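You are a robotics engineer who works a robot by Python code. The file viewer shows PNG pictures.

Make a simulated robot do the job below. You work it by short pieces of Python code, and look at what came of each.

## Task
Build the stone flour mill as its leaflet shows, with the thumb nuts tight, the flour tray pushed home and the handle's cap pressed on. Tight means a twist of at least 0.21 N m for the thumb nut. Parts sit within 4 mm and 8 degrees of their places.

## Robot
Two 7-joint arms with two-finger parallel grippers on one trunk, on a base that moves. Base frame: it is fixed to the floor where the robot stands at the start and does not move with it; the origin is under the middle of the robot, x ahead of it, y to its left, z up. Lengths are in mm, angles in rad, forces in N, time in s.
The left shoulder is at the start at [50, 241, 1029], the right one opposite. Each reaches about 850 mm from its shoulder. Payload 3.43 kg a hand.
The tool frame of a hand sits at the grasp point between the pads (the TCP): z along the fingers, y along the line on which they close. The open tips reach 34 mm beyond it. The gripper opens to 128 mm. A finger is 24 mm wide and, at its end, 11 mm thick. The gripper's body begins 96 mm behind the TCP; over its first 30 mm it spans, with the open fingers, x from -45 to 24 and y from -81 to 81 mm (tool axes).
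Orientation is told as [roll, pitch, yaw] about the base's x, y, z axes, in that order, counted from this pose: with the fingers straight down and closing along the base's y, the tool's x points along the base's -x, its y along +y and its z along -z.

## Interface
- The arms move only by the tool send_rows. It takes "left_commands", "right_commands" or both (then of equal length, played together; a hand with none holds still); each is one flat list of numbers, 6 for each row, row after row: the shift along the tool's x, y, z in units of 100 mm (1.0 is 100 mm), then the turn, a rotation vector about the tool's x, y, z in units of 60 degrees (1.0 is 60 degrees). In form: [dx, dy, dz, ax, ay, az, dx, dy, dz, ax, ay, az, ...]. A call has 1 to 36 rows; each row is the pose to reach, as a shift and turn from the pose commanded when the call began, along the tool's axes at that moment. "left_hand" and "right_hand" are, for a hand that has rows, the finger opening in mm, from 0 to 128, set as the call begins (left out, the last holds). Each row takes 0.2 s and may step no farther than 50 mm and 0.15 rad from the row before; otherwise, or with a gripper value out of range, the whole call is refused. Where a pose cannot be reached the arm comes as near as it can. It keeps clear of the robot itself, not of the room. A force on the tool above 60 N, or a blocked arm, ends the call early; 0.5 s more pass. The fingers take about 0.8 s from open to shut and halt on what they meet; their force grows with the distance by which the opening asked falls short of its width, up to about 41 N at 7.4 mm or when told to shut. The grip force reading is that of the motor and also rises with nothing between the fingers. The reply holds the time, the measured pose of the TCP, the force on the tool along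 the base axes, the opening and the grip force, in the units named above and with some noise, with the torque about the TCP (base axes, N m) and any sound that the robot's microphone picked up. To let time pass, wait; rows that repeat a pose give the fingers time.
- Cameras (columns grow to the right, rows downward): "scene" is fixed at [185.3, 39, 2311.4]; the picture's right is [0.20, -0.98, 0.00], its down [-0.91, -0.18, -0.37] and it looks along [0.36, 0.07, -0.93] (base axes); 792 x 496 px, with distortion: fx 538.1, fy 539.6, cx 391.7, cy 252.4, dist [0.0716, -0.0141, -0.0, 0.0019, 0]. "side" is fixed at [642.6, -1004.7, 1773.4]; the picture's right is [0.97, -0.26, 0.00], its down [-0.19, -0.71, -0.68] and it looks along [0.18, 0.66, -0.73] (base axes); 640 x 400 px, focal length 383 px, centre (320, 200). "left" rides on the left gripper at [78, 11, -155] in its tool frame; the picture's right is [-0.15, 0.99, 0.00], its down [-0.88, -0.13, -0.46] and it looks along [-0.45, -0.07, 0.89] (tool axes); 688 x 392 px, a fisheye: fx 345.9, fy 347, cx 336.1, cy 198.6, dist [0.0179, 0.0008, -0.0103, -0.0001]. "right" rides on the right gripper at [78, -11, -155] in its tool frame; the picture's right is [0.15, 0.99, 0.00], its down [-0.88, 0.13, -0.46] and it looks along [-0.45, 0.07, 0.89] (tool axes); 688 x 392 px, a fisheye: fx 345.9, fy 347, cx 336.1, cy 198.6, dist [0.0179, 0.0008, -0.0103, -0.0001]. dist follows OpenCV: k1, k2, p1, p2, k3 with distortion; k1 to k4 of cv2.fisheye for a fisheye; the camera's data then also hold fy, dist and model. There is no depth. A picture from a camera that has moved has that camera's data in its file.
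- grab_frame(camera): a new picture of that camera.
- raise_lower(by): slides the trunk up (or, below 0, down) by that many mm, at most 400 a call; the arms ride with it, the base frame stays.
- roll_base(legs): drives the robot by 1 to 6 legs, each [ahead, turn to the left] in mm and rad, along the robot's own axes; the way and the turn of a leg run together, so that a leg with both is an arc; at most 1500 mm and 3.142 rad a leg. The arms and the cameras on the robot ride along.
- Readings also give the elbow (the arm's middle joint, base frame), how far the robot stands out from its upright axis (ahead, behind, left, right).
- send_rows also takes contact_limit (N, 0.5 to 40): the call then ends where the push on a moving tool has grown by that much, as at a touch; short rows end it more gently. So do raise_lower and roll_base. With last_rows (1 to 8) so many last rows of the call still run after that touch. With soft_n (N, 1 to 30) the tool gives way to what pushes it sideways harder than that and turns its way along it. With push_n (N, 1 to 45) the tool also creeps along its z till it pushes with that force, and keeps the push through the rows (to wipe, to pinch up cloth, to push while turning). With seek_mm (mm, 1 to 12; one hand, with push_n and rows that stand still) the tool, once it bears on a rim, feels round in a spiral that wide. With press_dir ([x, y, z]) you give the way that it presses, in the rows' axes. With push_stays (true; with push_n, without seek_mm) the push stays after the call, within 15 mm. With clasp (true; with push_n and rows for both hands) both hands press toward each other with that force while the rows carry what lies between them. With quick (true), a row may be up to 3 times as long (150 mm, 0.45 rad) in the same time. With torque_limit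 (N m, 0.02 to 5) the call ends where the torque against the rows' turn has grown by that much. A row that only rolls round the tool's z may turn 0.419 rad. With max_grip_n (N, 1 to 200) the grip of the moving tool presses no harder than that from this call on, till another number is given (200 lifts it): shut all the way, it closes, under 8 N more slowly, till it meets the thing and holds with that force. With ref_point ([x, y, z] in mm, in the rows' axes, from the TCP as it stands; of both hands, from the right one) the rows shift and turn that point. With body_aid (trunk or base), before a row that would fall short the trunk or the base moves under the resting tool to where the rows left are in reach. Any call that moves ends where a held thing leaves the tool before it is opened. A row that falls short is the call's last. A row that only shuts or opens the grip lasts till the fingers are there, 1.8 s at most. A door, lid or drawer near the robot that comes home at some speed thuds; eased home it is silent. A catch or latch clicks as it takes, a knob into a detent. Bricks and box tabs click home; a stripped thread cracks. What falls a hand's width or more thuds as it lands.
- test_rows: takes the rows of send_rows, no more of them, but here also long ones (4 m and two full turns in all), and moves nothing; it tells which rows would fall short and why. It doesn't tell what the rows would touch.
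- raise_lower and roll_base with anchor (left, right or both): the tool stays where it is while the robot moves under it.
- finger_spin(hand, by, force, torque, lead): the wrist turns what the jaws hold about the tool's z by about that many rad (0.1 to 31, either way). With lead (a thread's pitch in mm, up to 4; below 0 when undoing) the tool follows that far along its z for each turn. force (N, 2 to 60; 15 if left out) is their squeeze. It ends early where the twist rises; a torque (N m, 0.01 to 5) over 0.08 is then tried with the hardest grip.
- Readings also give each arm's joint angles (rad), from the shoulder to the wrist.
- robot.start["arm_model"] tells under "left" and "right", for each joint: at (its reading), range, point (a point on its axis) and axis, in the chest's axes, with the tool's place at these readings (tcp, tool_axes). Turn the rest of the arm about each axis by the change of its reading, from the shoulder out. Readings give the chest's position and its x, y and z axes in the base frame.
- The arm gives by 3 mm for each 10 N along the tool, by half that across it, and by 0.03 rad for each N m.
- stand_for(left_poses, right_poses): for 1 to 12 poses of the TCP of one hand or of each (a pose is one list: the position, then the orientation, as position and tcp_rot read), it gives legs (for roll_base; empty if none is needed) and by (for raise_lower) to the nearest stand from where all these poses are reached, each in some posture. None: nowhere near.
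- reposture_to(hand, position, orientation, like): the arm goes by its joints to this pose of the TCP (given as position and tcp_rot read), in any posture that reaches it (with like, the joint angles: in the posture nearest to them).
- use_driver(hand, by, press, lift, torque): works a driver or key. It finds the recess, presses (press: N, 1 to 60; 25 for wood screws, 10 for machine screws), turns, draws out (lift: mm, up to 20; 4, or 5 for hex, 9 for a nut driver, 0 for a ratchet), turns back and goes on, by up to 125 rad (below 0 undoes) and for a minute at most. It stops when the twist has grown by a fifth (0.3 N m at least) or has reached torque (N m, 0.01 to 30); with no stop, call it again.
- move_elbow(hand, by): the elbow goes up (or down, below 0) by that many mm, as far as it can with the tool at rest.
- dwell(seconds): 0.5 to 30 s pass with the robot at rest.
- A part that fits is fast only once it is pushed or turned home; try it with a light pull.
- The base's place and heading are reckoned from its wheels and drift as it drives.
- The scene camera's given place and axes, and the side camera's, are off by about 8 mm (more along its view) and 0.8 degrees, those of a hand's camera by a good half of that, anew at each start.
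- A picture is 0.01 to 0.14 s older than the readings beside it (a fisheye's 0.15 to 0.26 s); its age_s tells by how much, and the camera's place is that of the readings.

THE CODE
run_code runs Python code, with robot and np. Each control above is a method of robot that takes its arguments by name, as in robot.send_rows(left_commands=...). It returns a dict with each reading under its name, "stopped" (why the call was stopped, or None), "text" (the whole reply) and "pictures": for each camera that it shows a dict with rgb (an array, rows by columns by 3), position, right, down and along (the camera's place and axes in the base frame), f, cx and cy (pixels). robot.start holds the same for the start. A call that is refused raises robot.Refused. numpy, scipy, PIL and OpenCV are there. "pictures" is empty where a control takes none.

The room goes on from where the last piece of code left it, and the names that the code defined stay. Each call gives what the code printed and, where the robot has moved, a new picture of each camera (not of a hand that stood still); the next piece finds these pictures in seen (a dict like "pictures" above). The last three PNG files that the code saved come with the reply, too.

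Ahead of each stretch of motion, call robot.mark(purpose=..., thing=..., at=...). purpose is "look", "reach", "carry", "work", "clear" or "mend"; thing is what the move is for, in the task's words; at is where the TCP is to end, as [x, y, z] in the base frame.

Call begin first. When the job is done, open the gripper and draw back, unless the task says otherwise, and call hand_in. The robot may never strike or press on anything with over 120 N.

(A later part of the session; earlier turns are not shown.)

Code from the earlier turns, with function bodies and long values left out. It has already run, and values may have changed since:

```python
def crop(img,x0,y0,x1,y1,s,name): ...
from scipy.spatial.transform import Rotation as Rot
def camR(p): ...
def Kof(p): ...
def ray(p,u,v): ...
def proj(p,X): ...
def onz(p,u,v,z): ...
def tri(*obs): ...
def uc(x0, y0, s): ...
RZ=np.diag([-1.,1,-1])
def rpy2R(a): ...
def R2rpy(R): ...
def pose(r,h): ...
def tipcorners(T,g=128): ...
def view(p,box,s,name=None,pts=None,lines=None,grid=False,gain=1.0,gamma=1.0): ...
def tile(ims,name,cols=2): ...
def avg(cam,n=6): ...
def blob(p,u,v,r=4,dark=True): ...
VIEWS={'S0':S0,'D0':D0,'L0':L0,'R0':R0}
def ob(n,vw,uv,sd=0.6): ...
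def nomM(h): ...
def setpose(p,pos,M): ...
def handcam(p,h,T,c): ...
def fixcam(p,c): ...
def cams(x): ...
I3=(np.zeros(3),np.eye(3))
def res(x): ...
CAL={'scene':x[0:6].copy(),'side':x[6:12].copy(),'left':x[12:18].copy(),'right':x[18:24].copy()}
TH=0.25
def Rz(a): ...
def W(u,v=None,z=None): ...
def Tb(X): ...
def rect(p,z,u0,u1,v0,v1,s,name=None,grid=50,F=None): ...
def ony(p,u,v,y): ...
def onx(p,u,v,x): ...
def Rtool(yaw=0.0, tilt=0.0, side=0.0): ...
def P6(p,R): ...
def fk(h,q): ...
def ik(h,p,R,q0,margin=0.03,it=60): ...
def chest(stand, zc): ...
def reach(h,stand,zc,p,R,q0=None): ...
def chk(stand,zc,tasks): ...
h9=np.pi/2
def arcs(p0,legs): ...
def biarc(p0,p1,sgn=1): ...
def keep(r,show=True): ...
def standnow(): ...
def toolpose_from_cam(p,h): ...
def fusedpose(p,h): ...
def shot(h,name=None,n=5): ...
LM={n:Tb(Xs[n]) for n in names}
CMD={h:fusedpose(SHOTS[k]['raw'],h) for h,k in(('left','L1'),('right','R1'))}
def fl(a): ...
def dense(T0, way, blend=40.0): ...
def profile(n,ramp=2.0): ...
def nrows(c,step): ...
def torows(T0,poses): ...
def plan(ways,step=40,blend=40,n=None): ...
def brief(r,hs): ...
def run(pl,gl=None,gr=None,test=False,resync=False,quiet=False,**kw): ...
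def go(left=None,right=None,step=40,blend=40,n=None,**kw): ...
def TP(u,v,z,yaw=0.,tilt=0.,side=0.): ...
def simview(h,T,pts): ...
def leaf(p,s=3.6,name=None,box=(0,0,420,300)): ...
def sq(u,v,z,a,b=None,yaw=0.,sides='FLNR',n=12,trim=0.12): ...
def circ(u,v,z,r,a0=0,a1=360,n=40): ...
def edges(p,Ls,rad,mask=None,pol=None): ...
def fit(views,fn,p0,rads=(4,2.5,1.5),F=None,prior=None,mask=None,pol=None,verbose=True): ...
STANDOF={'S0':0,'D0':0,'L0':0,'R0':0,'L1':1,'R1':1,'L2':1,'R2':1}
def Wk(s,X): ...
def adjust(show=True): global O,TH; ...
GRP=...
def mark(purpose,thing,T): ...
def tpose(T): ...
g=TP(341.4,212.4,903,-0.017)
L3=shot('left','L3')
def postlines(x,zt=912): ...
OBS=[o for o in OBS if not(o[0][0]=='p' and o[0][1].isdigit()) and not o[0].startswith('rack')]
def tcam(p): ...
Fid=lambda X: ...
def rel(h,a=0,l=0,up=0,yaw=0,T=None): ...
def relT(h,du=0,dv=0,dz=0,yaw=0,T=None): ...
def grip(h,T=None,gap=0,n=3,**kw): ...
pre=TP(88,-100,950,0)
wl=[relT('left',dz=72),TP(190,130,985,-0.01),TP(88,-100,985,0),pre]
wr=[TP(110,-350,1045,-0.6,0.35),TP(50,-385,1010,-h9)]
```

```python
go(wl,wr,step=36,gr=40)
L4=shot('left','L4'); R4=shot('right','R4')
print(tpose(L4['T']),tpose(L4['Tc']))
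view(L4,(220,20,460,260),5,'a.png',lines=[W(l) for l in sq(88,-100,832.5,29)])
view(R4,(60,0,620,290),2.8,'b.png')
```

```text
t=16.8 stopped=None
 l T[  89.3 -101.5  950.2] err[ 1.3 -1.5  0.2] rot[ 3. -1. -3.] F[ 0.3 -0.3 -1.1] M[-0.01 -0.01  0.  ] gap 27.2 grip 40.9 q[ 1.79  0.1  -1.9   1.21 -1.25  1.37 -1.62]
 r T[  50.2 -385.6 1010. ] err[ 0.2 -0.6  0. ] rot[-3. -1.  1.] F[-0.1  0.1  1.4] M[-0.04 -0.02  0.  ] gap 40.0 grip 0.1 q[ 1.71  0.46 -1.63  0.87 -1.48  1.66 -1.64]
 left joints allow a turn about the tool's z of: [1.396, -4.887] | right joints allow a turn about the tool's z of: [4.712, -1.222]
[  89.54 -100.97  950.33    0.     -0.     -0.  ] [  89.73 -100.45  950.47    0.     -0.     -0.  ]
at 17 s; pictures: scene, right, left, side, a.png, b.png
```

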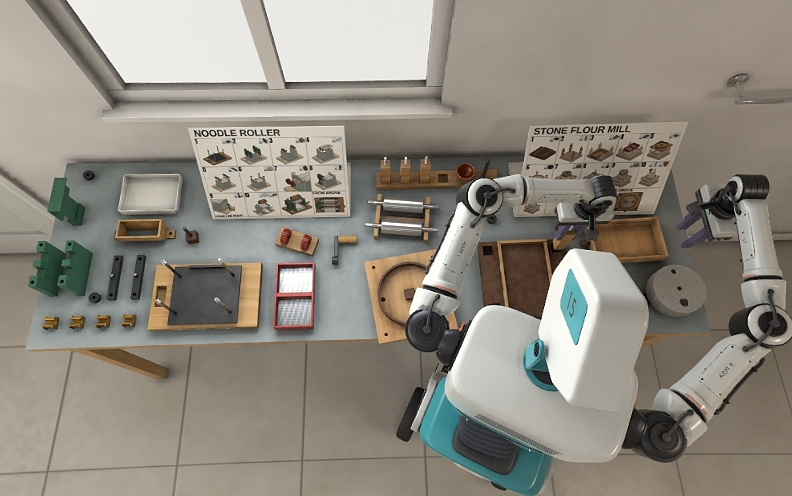

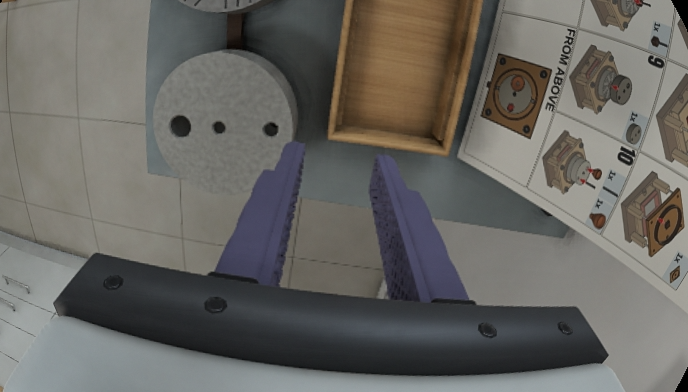

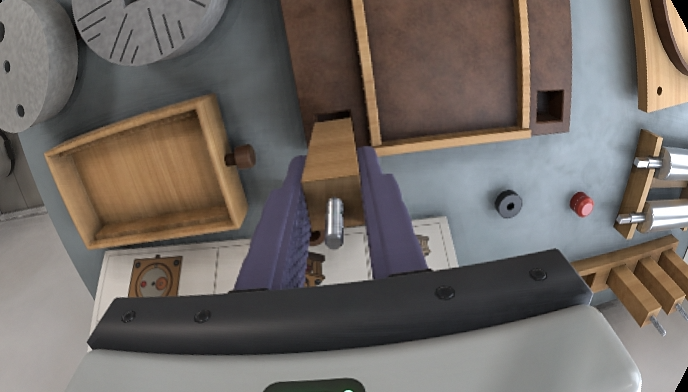

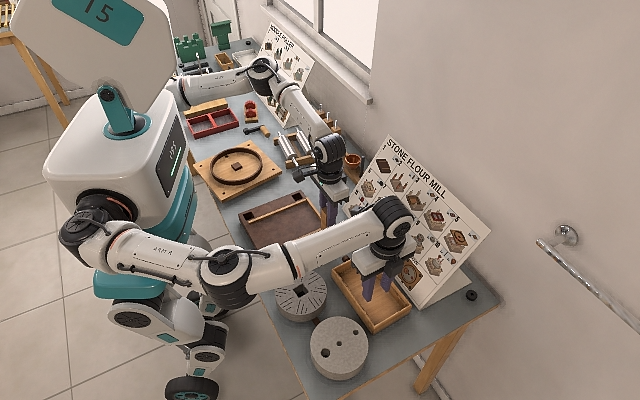

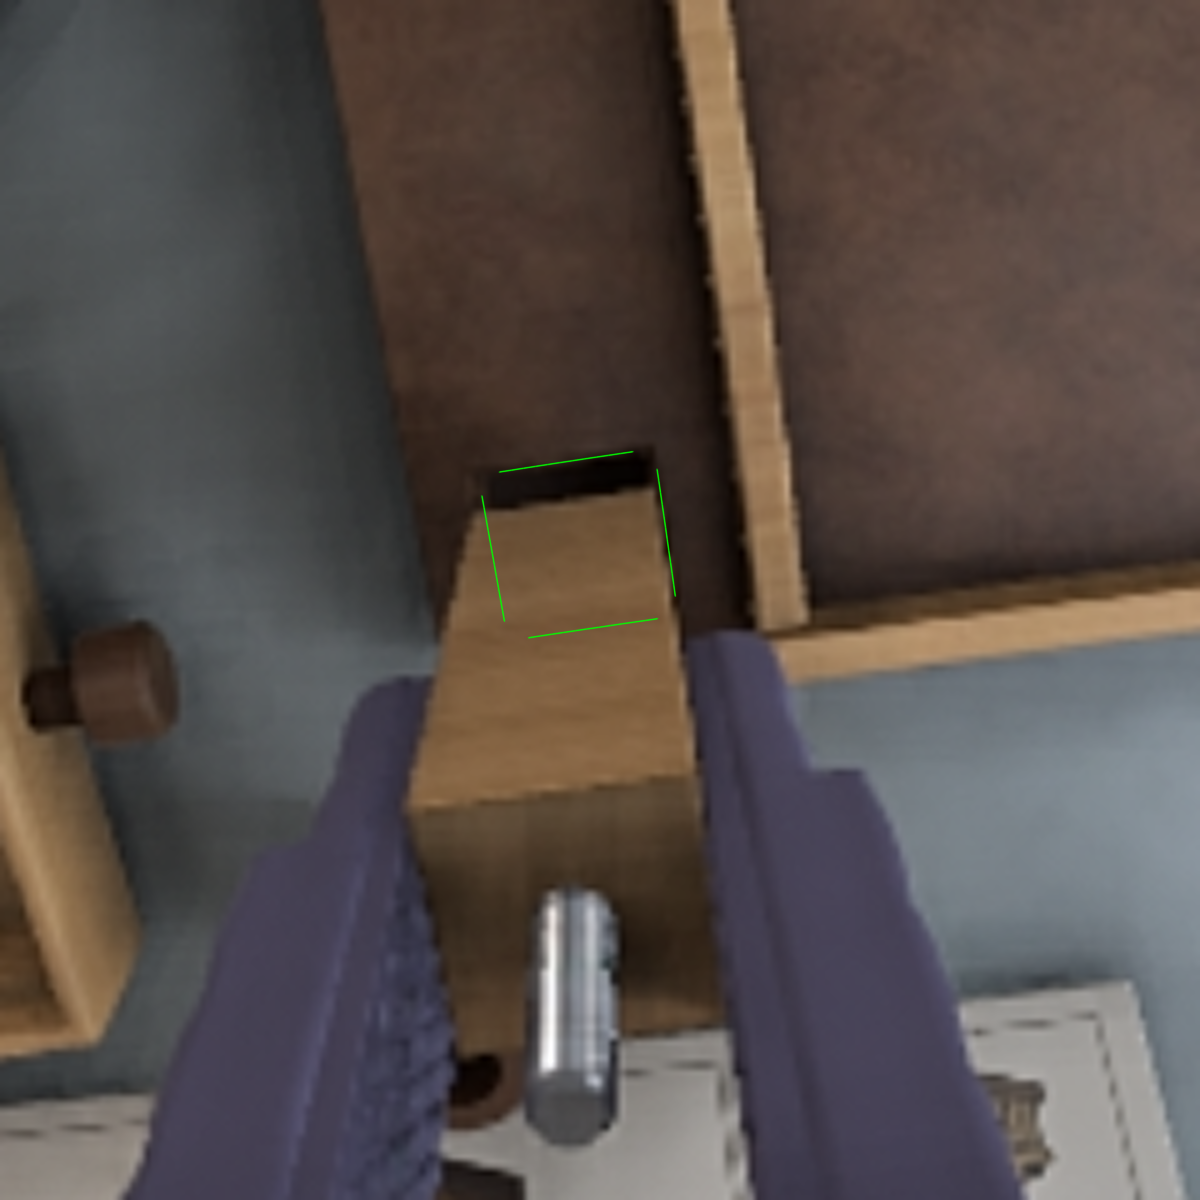

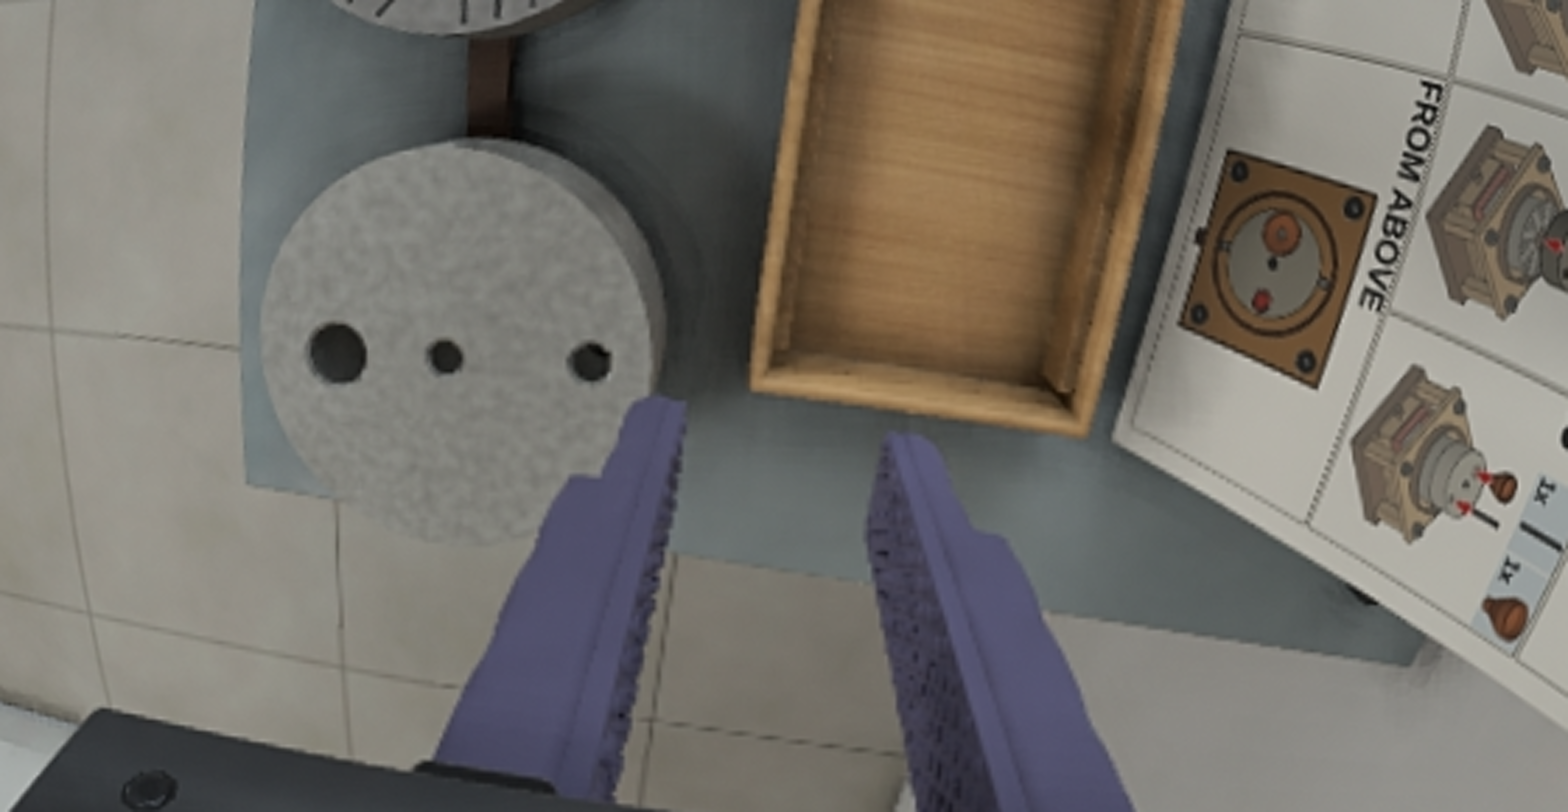

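```python
ZB=832.5
def seg(a,b,n=14): return np.linspace(np.array(a,float),np.array(b,float),n)
def place(Ls,x): return [l@Rz(x[2]).T+[x[0],x[1],0] for l in Ls]
def postmodel(x):  # centre of the top (a,l,up), yaw, lean (shift of the foot per 100 mm: a,l), length
    R=Rot.from_rotvec([x[5]/100,-x[4]/100,0]).as_matrix()@Rz(x[3]); Ln=x[6]
    Ls=sq(0,0,0,28,28,0,'N',n=14)+[seg((14,-12,0),(14,-8,0),4),seg((14,8,0),(14,12,0),4)]+[seg((-14,s*14,-4),(-14,s*14,-Ln+4),24) for s in(-1,1)]+sq(0,0,-Ln,28,28,0,'N',n=14)
    return [l@R.T+x[:3] for l in Ls]
def fitpost(p,name=None):
    x=fit(tcam(p),postmodel,[0,0,9.4,0,0,0,108],F=Fid,rads=(4,2.5,1.5),prior=[3,3,0.3,0.02,0.4,1,8])
    if name: view(tcam(p),(260,90,420,250),6,name,lines=[Fid(l) for l in postmodel(x)])
    return x
xp=fitpost(L4,'a.png')
bl=sq(88,100,ZB,29)+sq(88,-100,ZB,29,sides='N')+[seg((-20,-125.4,ZB),(75,-125.4,ZB),20),seg((0,125.4,ZB),(110,125.4,ZB),20),seg((114.5,78,ZB),(114.5,120,ZB),10),seg((74,-85.5,ZB),(78,-85.5,ZB),4),seg((74,-114.5,ZB),(77,-114.5,ZB),4)]
xb=fit(L4,lambda x:place(bl,x),[0,0,0],rads=(3,2,1.5))
view(L4,(260,0,600,170),4.5,'b.png',lines=[W(l) for l in place(bl,xb)])
def intool(p,X): return ((W(X)-p['T'][0])@p['T'][1])@RZ
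print('socket in tool',intool(L4,place([np.array([[88,-100,ZB]])],xb)[0][0]),'foot',xp[:2]+xp[4:6]*xp[6]/100,xp[2]-xp[6], 'hand',tpose(L4['T'])[3:]*1000)
```

```text
fit [0.048, -0.282, 11.441, -0.012, -0.635, 0.16, 109.512] med 0.23 px, used 80/84
fit [0.281, -0.616, -0.004] med 0.50 px, used 68/118
socket in tool [  -1.75   -0.4  -117.83] foot [-0.65 -0.11] -98.07174010148708 hand [ 3.2  -0.54 -3.89]
at 17 s; pictures: a.png, b.png
```

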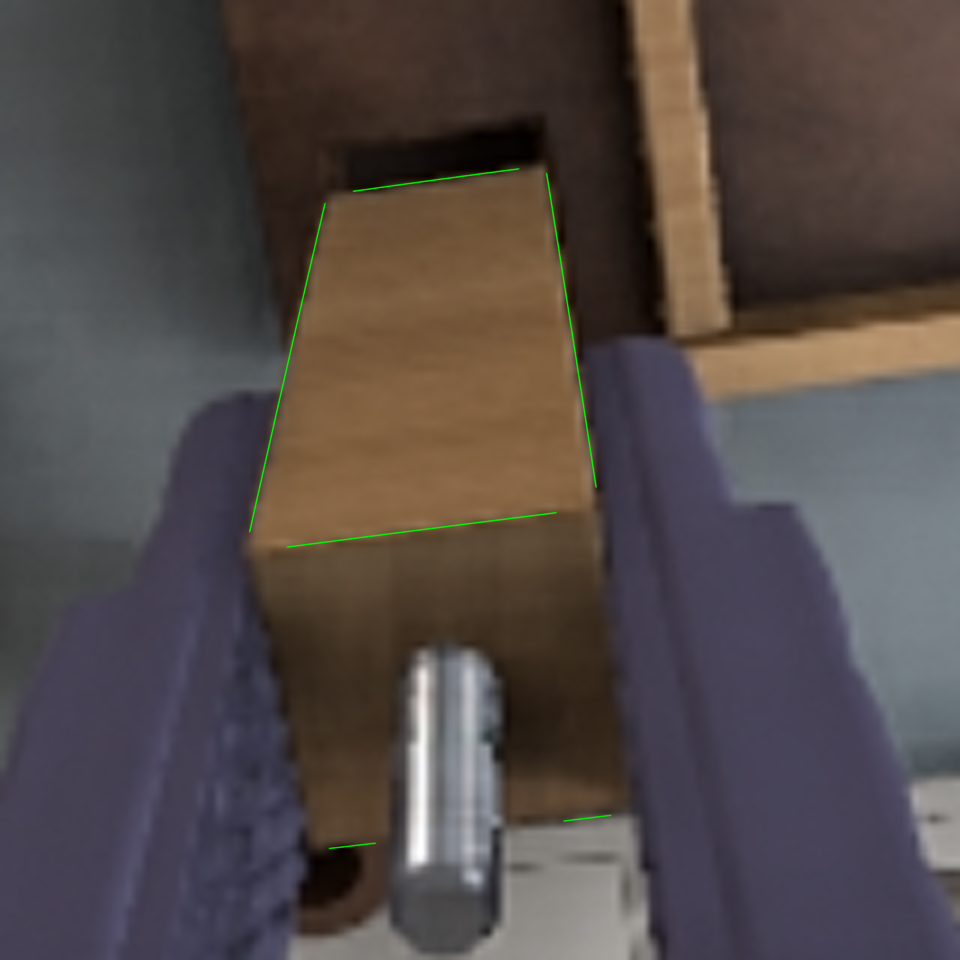

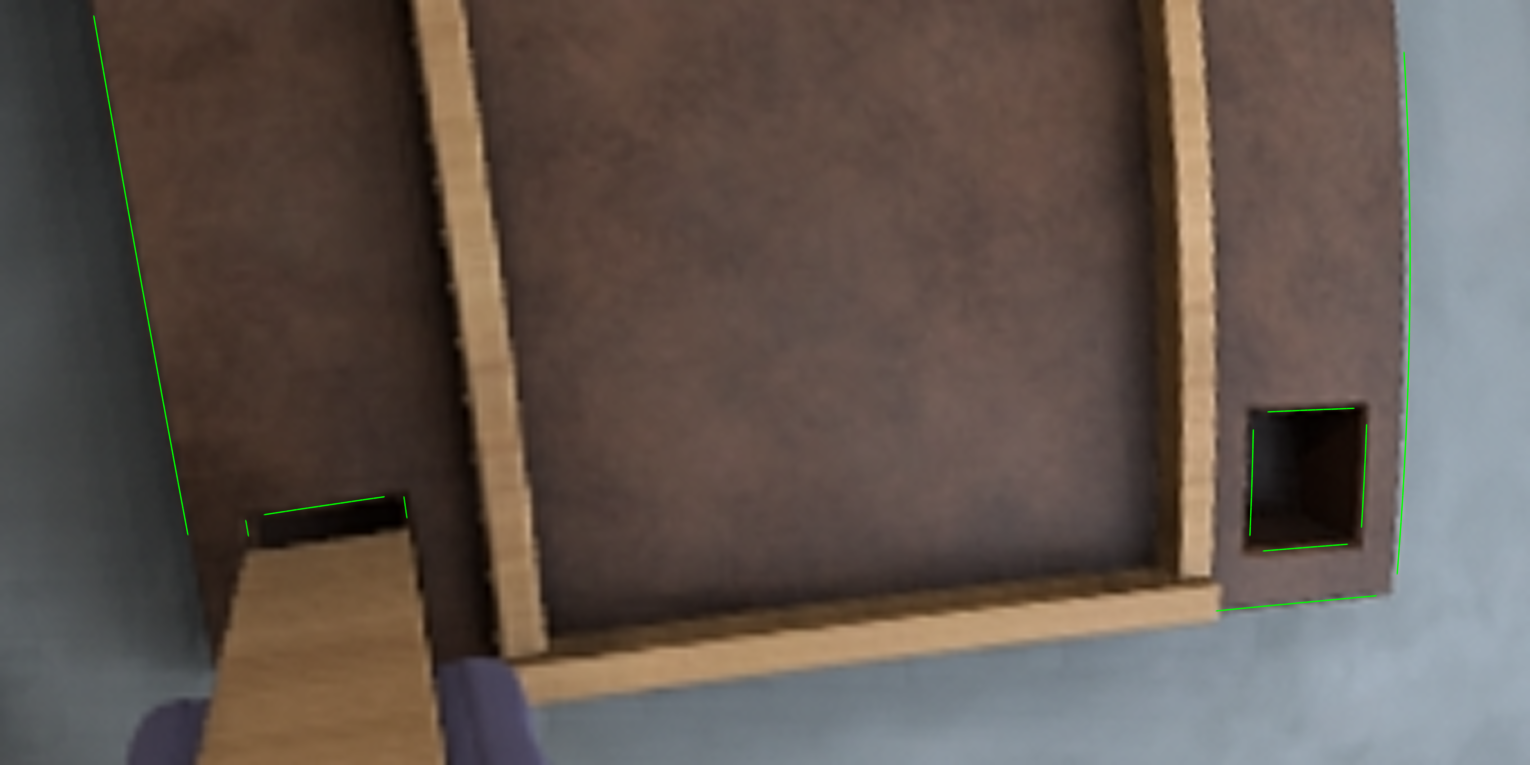

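```python
def down(h,d,shift=(0,0),yaw=0,lim=8,step=5,lead=8,**kw):
    a=rel(h,shift[0],shift[1],-min(lead,d*0.4),yaw); b=relT(h,dz=-(d-min(lead,d*0.4)),T=a)
    return run(plan({h:[a,b]},step=step,blend=2),contact_limit=lim,**kw)
mark('carry','first post',TP(88,-100,900))
r=down('left',53,(-0.8,-0.3),yaw=0.006)
```

```text
t=19.7 stopped=stopped in row 12 (left hand): the force on the tool changed by as much as was asked; the commanded pose now lies on the row's line, as far along as the tool got
 l T[  88.7 -100.6  909.3] err[ 1.5 -0.3 12.3] rot[-2. -2. -1.] F[ 0.8 -0.7  1.1] M[-0.04 -0.01  0.04] gap 27.2 grip 41.2 q[ 1.72  0.1  -1.93  1.22 -1.31  1.3  -1.59]
 left joints allow a turn about the tool's z of: [1.396, -4.887] | stopped in row 12 (left hand): the force on the tool changed by as much as was asked; the commanded pose now lies on the row's line, as far along as the tool got
at 20 s; pictures: scene, left, side
```

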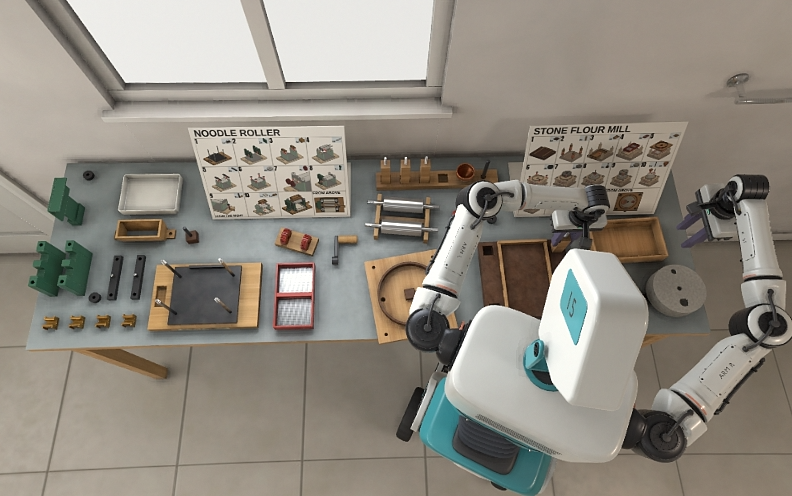

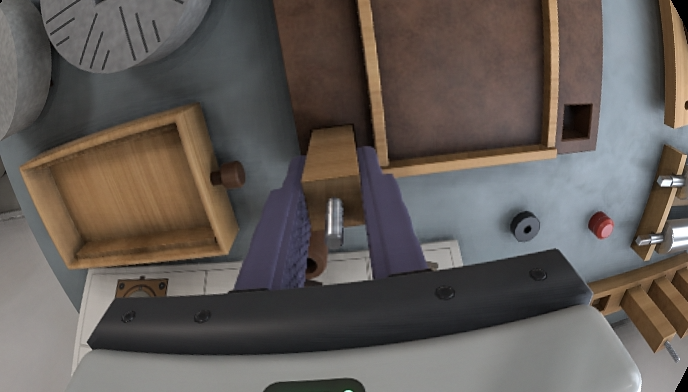

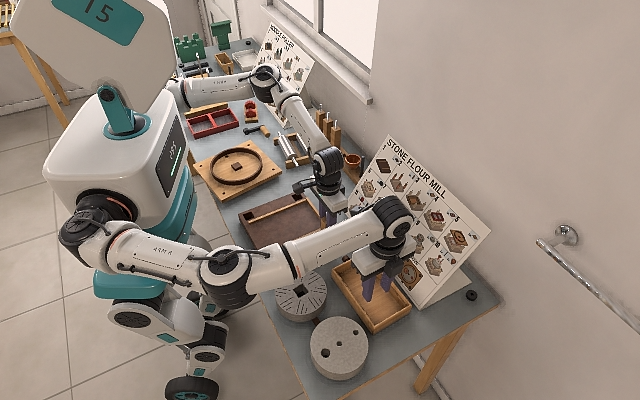

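```python
L5=shot('left','L5',8)
xb=fit(L5,lambda x:sq(x[0],x[1],831.5,x[2],x[3]),[88,100,29,29])
ims=[view(L5,(550,90,610,150),11,gamma=0.5)]
for d in(20,25,30): ims.append(view(L5,(550,90,610,150),11,gamma=0.5,lines=[W(l) for l in sq(xb[0],xb[1],831.5-d,xb[2],xb[3],sides='LF')]))
tile(ims,'a.png')
```

```text
fit [89.637, 100.031, 28.925, 30.785] med 0.18 px, used 44/48
at 20 s; pictures: a.png
```

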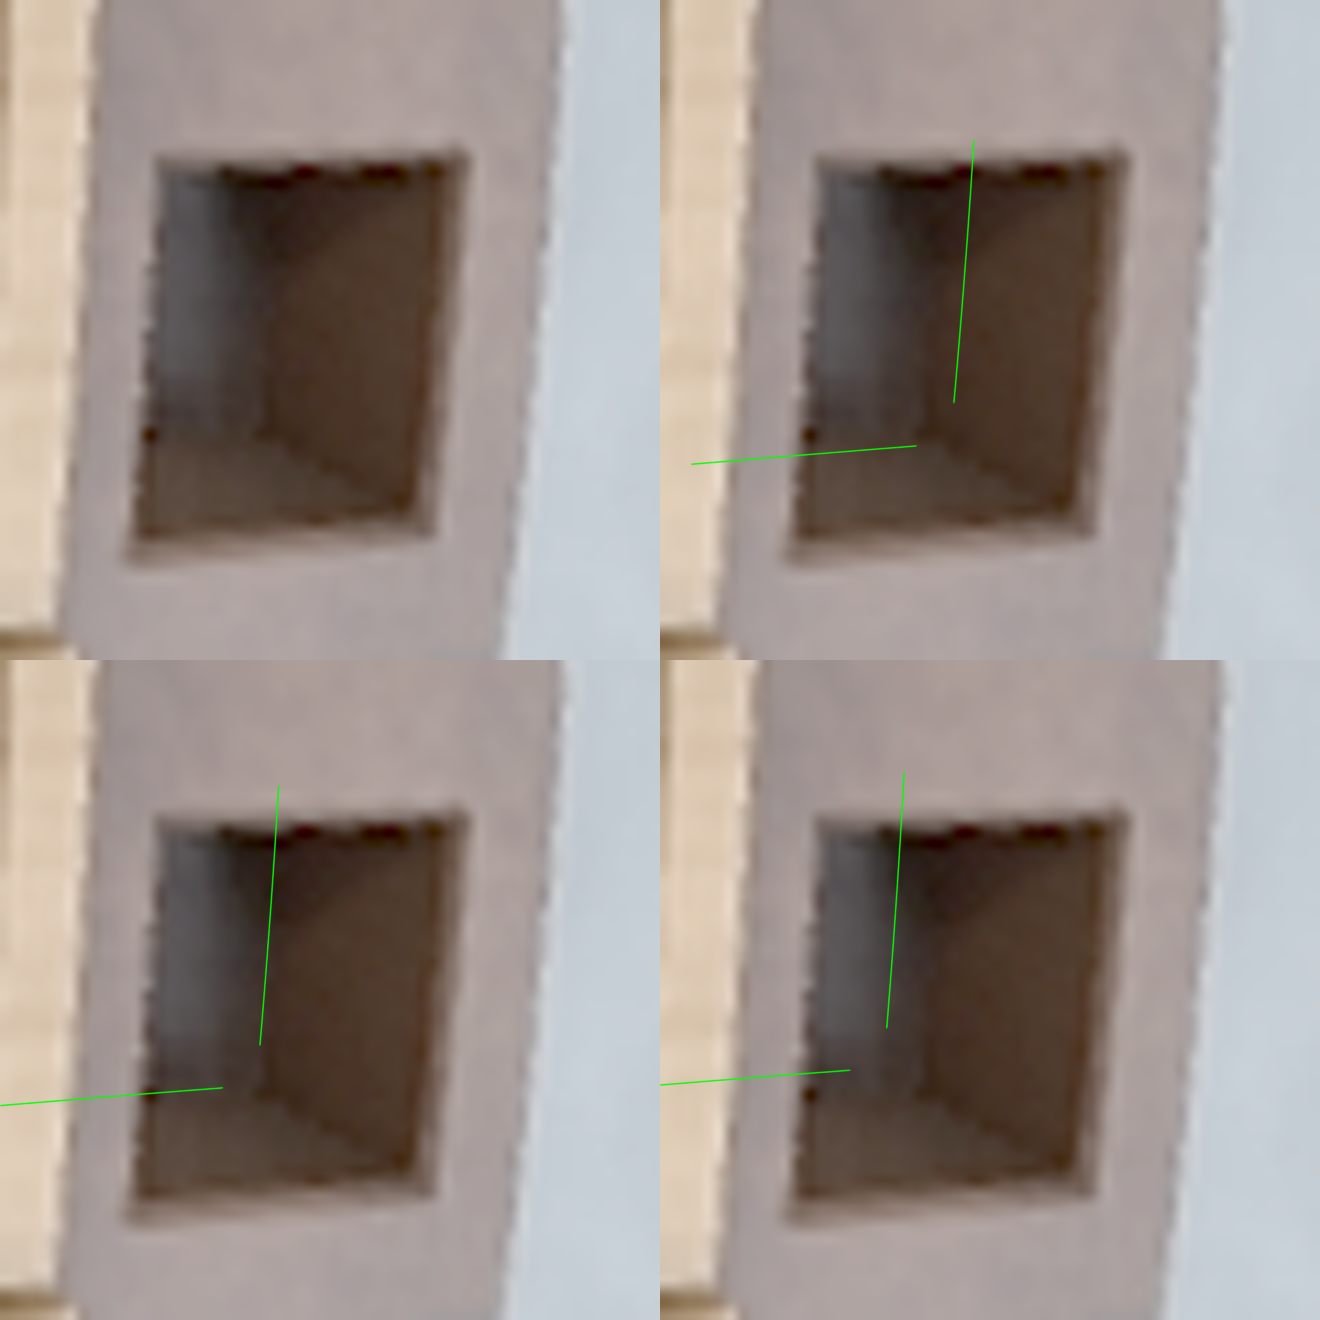

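```python
def push(h,f,n=5,**kw):
    r=run({h:[CMD[h]]*n},push_n=f,**kw); CMD[h]=pose(r,h); return r
mark('work','first post',CMD['left'])
r=push('left',22)
L6=shot('left'); xp=fitpost(L5); xp=fitpost(L6)
```

```text
t=20.9 stopped=None
 l T[  88.4 -100.6  909.2] err[-0.3 -0.  -0.1] rot[-1. -4. -0.] F[ 1.2  2.  21.1] M[ 0.16  0.11 -0.04] gap 27.2 grip 41.5 q[ 1.72  0.1  -1.93  1.22 -1.31  1.3  -1.59]
 left joints allow a turn about the tool's z of: [1.396, -4.887]
fit [0.223, -0.274, 10.783, -0.006, -1.928, 0.371, 89.835] med 0.20 px, used 70/84
fit [0.228, -0.281, 10.773, -0.005, -1.895, 0.379, 89.77] med 0.20 px, used 66/84
at 21 s; pictures: scene, side
```

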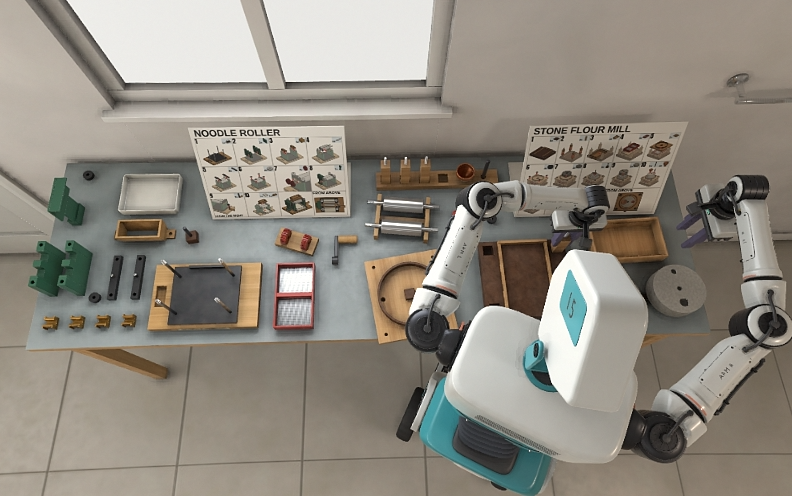

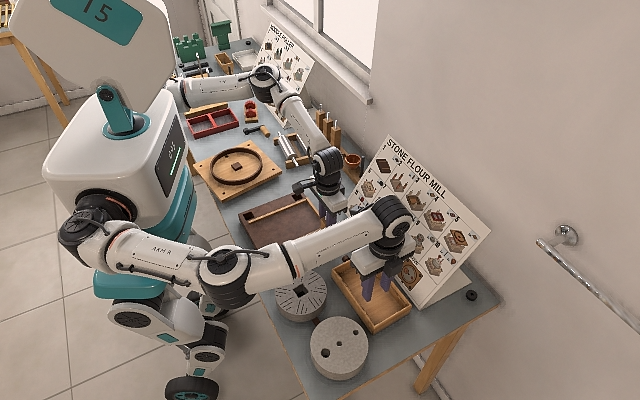

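```python
def gow(wait=2,left=None,right=None,step=40,blend=40,**kw):
    pl=plan({h:w for h,w in(('left',left),('right',right)) if w is not None},step,blend)
    return run({h:[CMD[h]]*wait+ps for h,ps in pl.items()},**kw)
def topost(k,nm):
    u,v=LM[k][:2]; g=TP(u,v,903,-0.017); mark('reach',nm,g)
    gow(2,[relT('left',dz=105),TP(u-10,v-10,1015,-0.017),TP(u,v,985,-0.017),g],gl=46,step=42)
    p=shot('left'); x=fit(tcam(p),lambda x:sq(x[0],x[1],x[2],28,28,x[3]),[0,0,10,0],F=Fid,rads=(4,2.5,1.5),prior=[9,9,1,.1])
    view(tcam(p),(240,90,440,260),4,'a.png',lines=[Fid(l) for l in sq(x[0],x[1],x[2],28,28,x[3])]); return x
x=topost('pt3','second post')
```

```text
t=26.4 stopped=None
 l T[340.1 270.7 891.1] err[ -1.6  -1.2 -11.9] rot[3. 5. 2.] F[ 0.3  0.7 -0.1] M[ 0.03 -0.05 -0.01] gap 46.2 grip 0.0 q[ 1.64  0.82 -1.93  0.92 -1.34  1.36 -2.61]
 left joints allow a turn about the tool's z of: [0.349, -5.585]
fit [1.029, -0.759, 10.016, 0.001] med 0.17 px, used 30/48
at 26 s; pictures: scene, left, side, a.png
```

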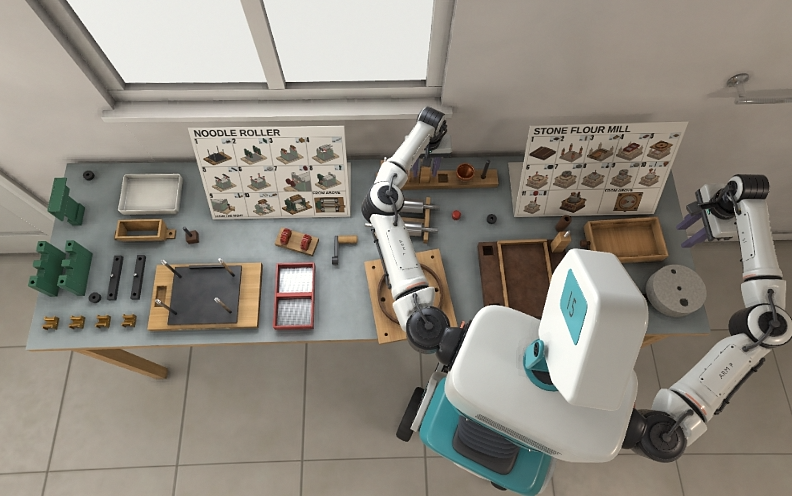

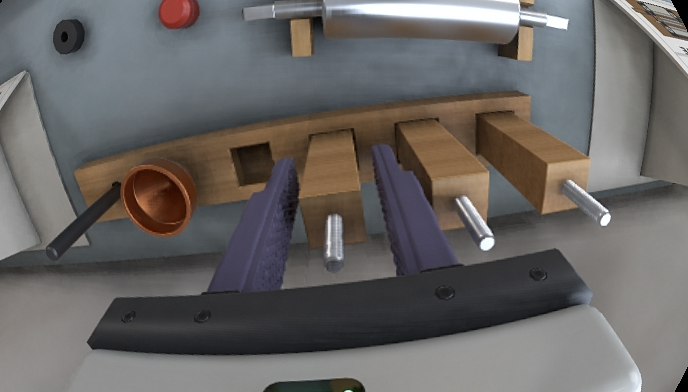

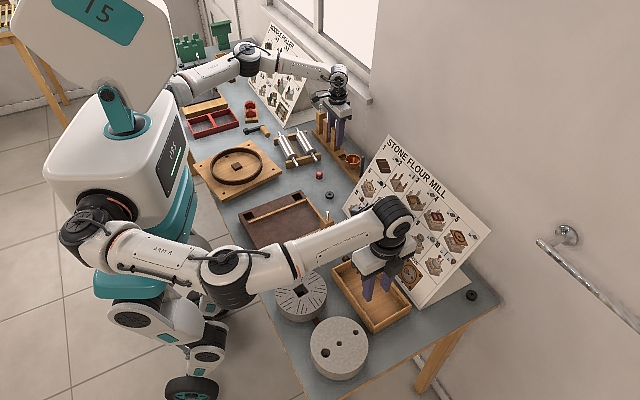

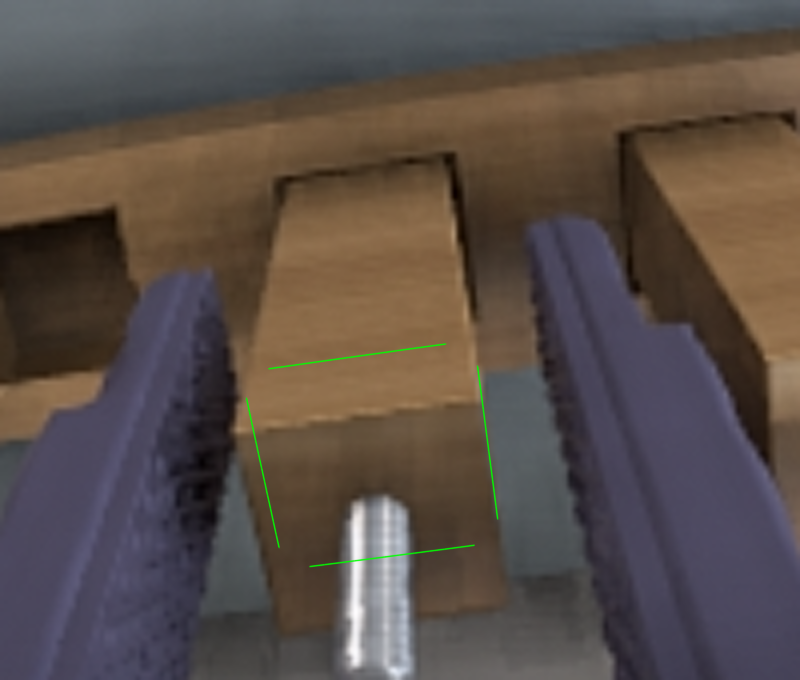

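```python
def sync(h,p=None):
    p=p or shot(h,n=1); CMD[h]=p['T']; return p
p=sync('left',shot('left'))
def fitposttop(p,name='a.png'):
    z0=913.2-Tb(p['T'][0])[2]
    x=fit(tcam(p),lambda x:sq(x[0],x[1],x[2],28,28,x[3]),[0,0,z0,0],F=Fid,rads=(6,3,1.5),prior=[9,9,1,.1])
    view(tcam(p),(240,90,440,260),4,name,lines=[Fid(l) for l in sq(x[0],x[1],x[2],28,28,x[3])]); return x
x=fitposttop(p); print(tpose(p['T'])*[1,1,1,1e3,1e3,1e3])
```

```text
fit [2.519, -0.762, 23.279, 0.007] med 0.18 px, used 41/48
[339.77 271.39 890.35   2.56   5.59 -15.52]
at 26 s; pictures: a.png
```

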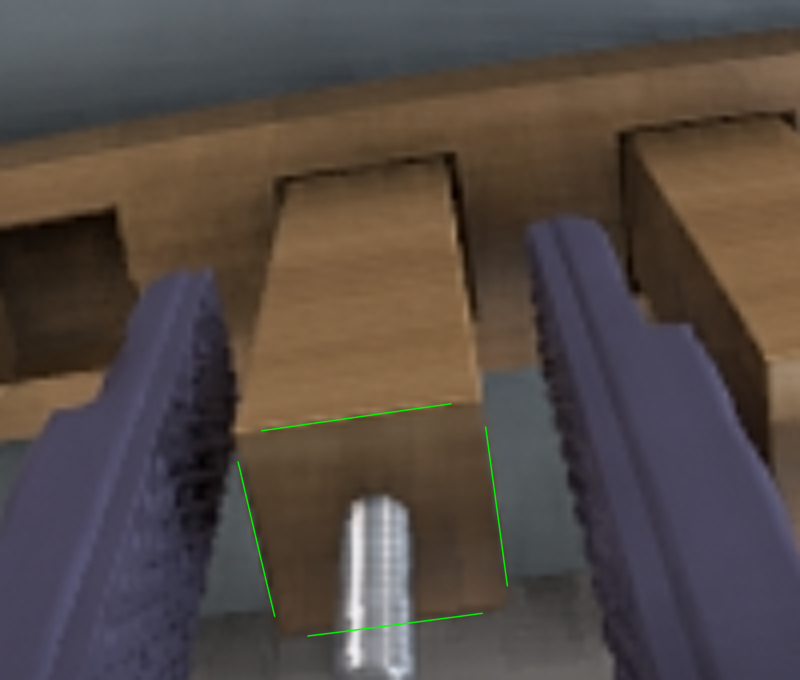

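```python
ZB=831.8
def carrypost(x,sock,nm,via):
    T=rel('left',x[0],x[1]); T=(T[0],Rtool(-0.015)); mark('reach',nm,T); grip('left',T)
    zf=111-x[2]; pre=TP(sock[0],sock[1],ZB+zf+15,0); mark('carry',nm,pre); zc=zf+882
    go([relT('left',dz=80)]+[TP(a,b,zc,0) for a,b in via]+[TP(sock[0],sock[1],zc,0),pre],step=38)
    p=shot('left'); return p
def alignpost(p,sock,zt,extra=[]):
    xp=fit(tcam(p),postmodel,[0,0,zt,0,0,0,111],F=Fid,rads=(4,2.5,1.5),prior=[3,3,0.3,0.02,0.4,1,0.3])
    u,v=sock; s=np.sign(v)
    bl=sq(u,v,ZB,30,sides='N')+[seg((u-14,v+e*15,ZB),(u-11.5,v+e*15,ZB),4) for e in(-1,1)]+[seg((max(u-70,-112),s*125,ZB),(u-8,s*125,ZB),14)]+extra
    xb=fit(p,lambda x:place(bl,x),[0,0,0],rads=(3,2,1.5),prior=[3,3,0.003])
    a=view(tcam(p),(260,70,420,250),5,lines=[Fid(l) for l in postmodel(xp)]); b=view(p,(260,50,420,230),5,lines=[W(l) for l in place(bl,xb)]); tile([a,b],'a.png')
    st_=intool(p,place([np.array([[u,v,ZB]])],xb)[0][0]); foot=np.array([*(xp[:2]+xp[4:6]*xp[6]/100),xp[2]-xp[6]])
    print('socket',st_,'foot',foot,'diff',st_-foot,'yaw',xb[2]-tpose(p['T'])[5]-xp[3],'hand',tpose(p['T'])[3:]*1000); return st_-foot
zt=x[2]; p=carrypost(x,(-88,-100),'second post',[(150,110)])
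d=alignpost(p,(-88,-100),zt,[seg((-114,-120,ZB),(-114,60,ZB),30)]+sq(-88,100,ZB,30))
```

```text
t=27.6 stopped=None
 l T[341.1 271.4 890.9] err[-1.2  0.8  0.6] rot[ 4.  1. -1.] F[-0.5  0.6 -0.4] M[-0.02 -0.    0.02] gap 27.3 grip 41.3 q[ 1.64  0.81 -1.93  0.91 -1.34  1.36 -2.62]
 left joints allow a turn about the tool's z of: [0.349, -5.585]
t=32.0 stopped=None
 l T[-88.6 -97.5 936.4] err[-0.6  2.5  1.9] rot[-1. -4.  1.] F[ 0.1 -0.4 -0.4] M[ 0.01 -0.02 -0.03] gap 27.3 grip 40.5 q[ 1.84 -0.01 -1.85  1.67 -1.32  1.27 -1.05]
 left joints allow a turn about the tool's z of: [1.92, -4.014]
fit [-0.411, -0.112, 23.124, 0.005, 0.29, -0.144, 110.859] med 0.20 px, used 77/84
fit [-0.103, -1.174, -0.0] med 0.29 px, used 85/112
socket [  -0.61   -4.17 -104.31] foot [ -0.09  -0.27 -87.73] diff [ -0.52  -3.9  -16.57] yaw -0.006903852158288616 hand [-1.05 -3.24  1.57]
at 32 s; pictures: scene, left, side, a.png
```

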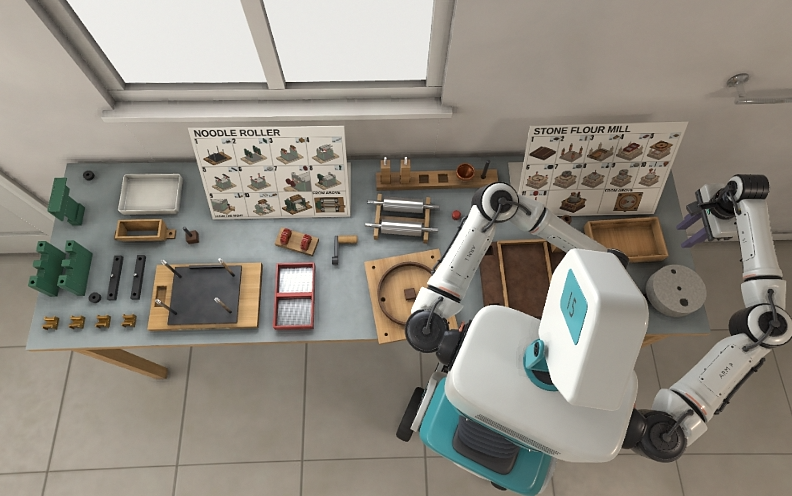

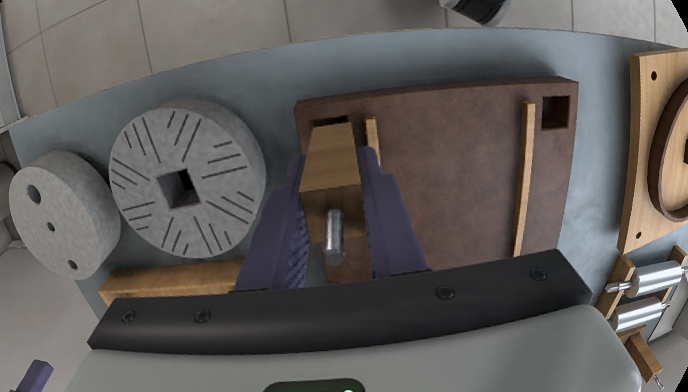

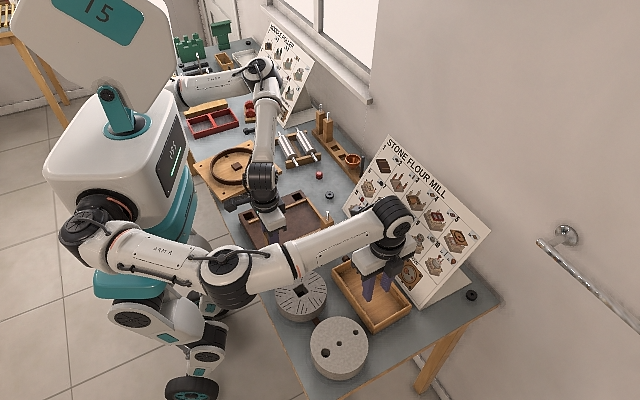

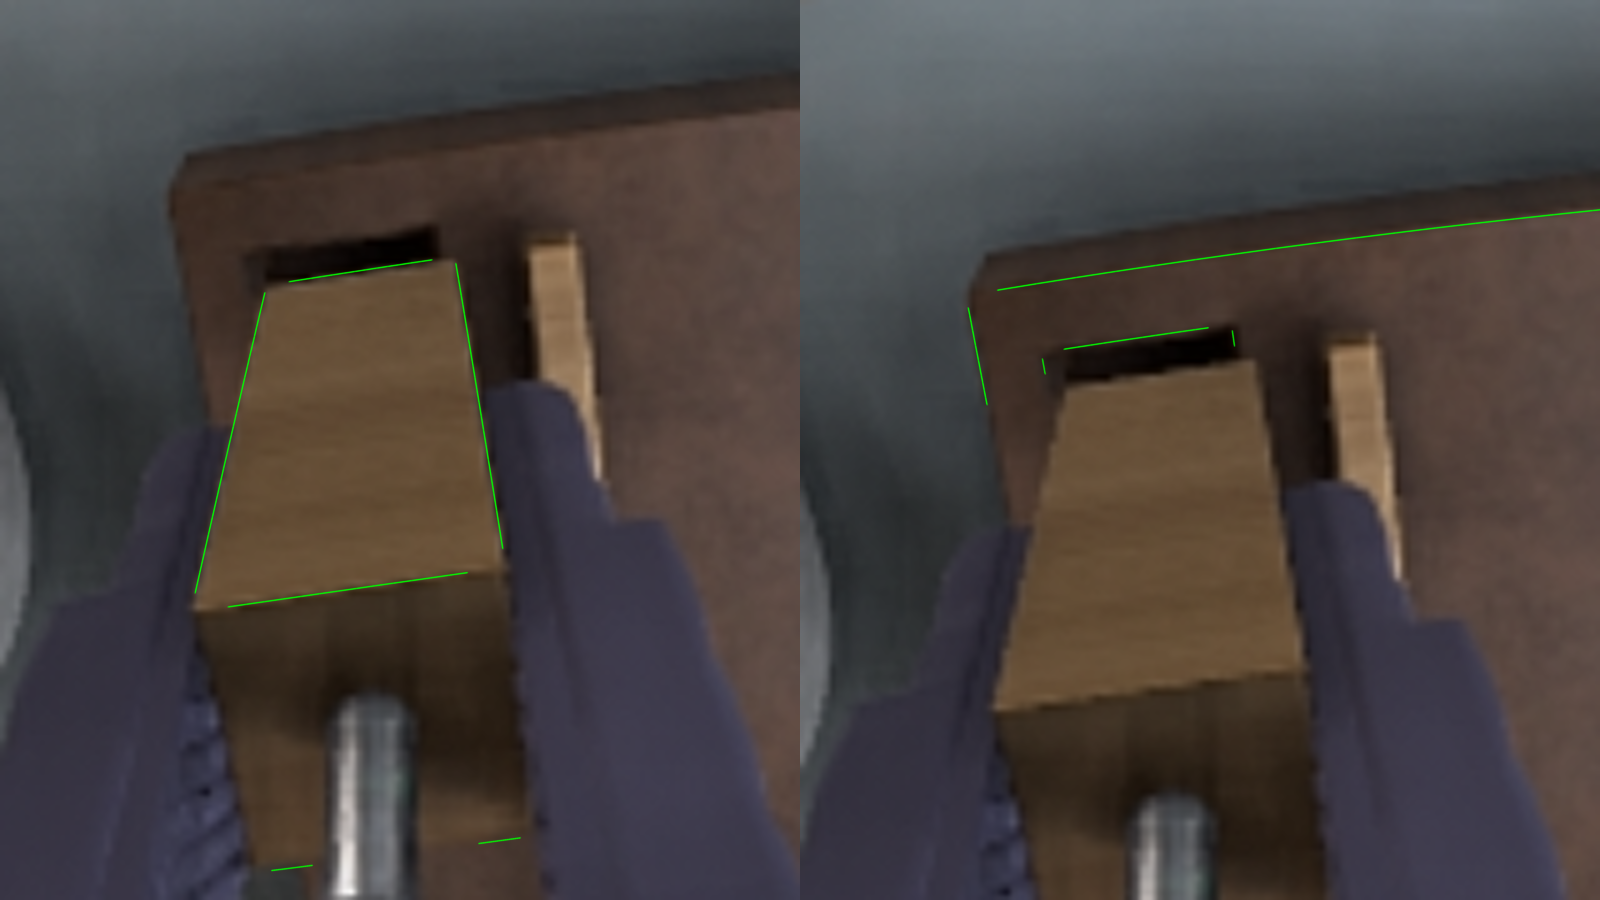

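```python
mark('carry','second post',TP(-88,-100,896))
r=down('left',-d[2]+28,(d[0],d[1]),yaw=-0.005,lim=10,lead=6)
```

```text
t=34.0 stopped=stopped in row 7 (left hand): the force on the tool changed by as much as was asked; the commanded pose now lies on the row's line, as far along as the tool got
 l T[ -88.5 -101.9  919.4] err[-0.   2.  29.5] rot[-1. -4. -1.] F[0.8 0.1 1.5] M[ 0.02 -0.04 -0.01] gap 27.3 grip 40.5 q[ 1.8  -0.03 -1.87  1.65 -1.35  1.25 -1.06]
 left joints allow a turn about the tool's z of: [1.92, -4.014] | stopped in row 7 (left hand): the force on the tool changed by as much as was asked; the commanded pose now lies on the row's line, as far along as the tool got
at 34 s; pictures: scene, left, side
```

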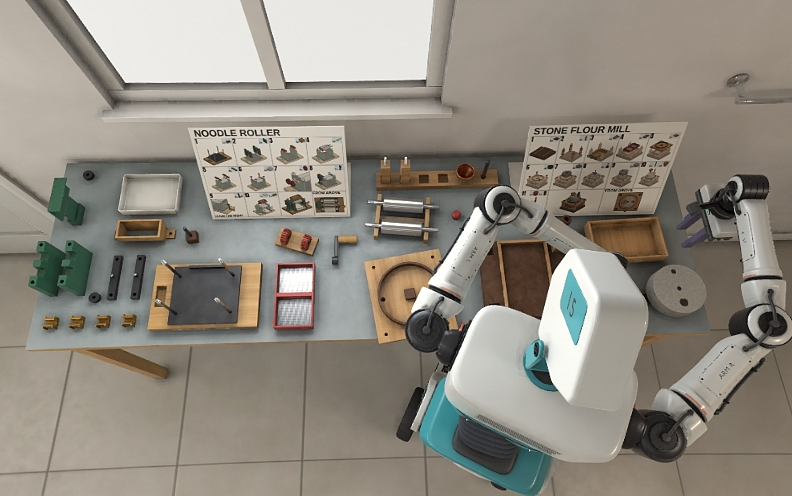

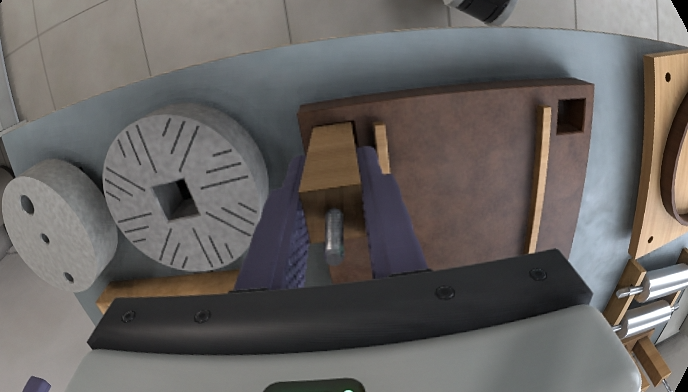

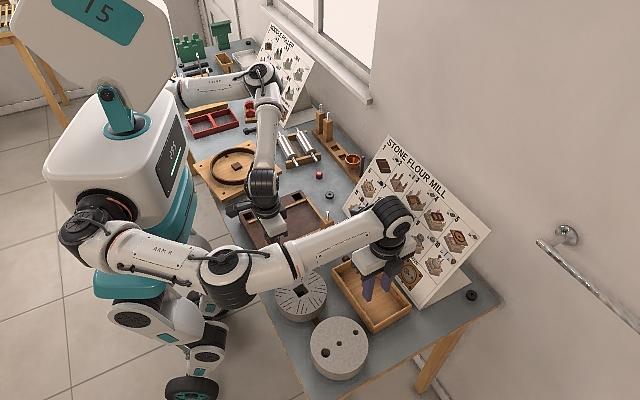

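```python
pprev=p; p=shot('left',n=8)
tile([view(pprev,(295,95,385,150),9,gamma=0.55),view(p,(295,95,385,150),9,gamma=0.55),view(L5,(295,95,385,150),9,gamma=0.55),view(L4,(295,95,385,150),9,gamma=0.55)],'b.png')
d=alignpost(p,(-88,-100),zt,[seg((-114,-120,ZB),(-114,60,ZB),30)]+sq(-88,100,ZB,30))
```

```text
fit [-0.106, -0.223, 22.32, 0.005, -1.058, 0.366, 104.098] med 0.21 px, used 82/84
fit [0.987, -1.376, -0.002] med 0.48 px, used 75/112
socket [ -0.12   0.72 -87.6 ] foot [ -1.21   0.16 -81.78] diff [ 1.09  0.56 -5.82] yaw -0.0011698304070869021 hand [-1.29 -3.77 -5.95]
at 34 s; pictures: b.png, a.png
```

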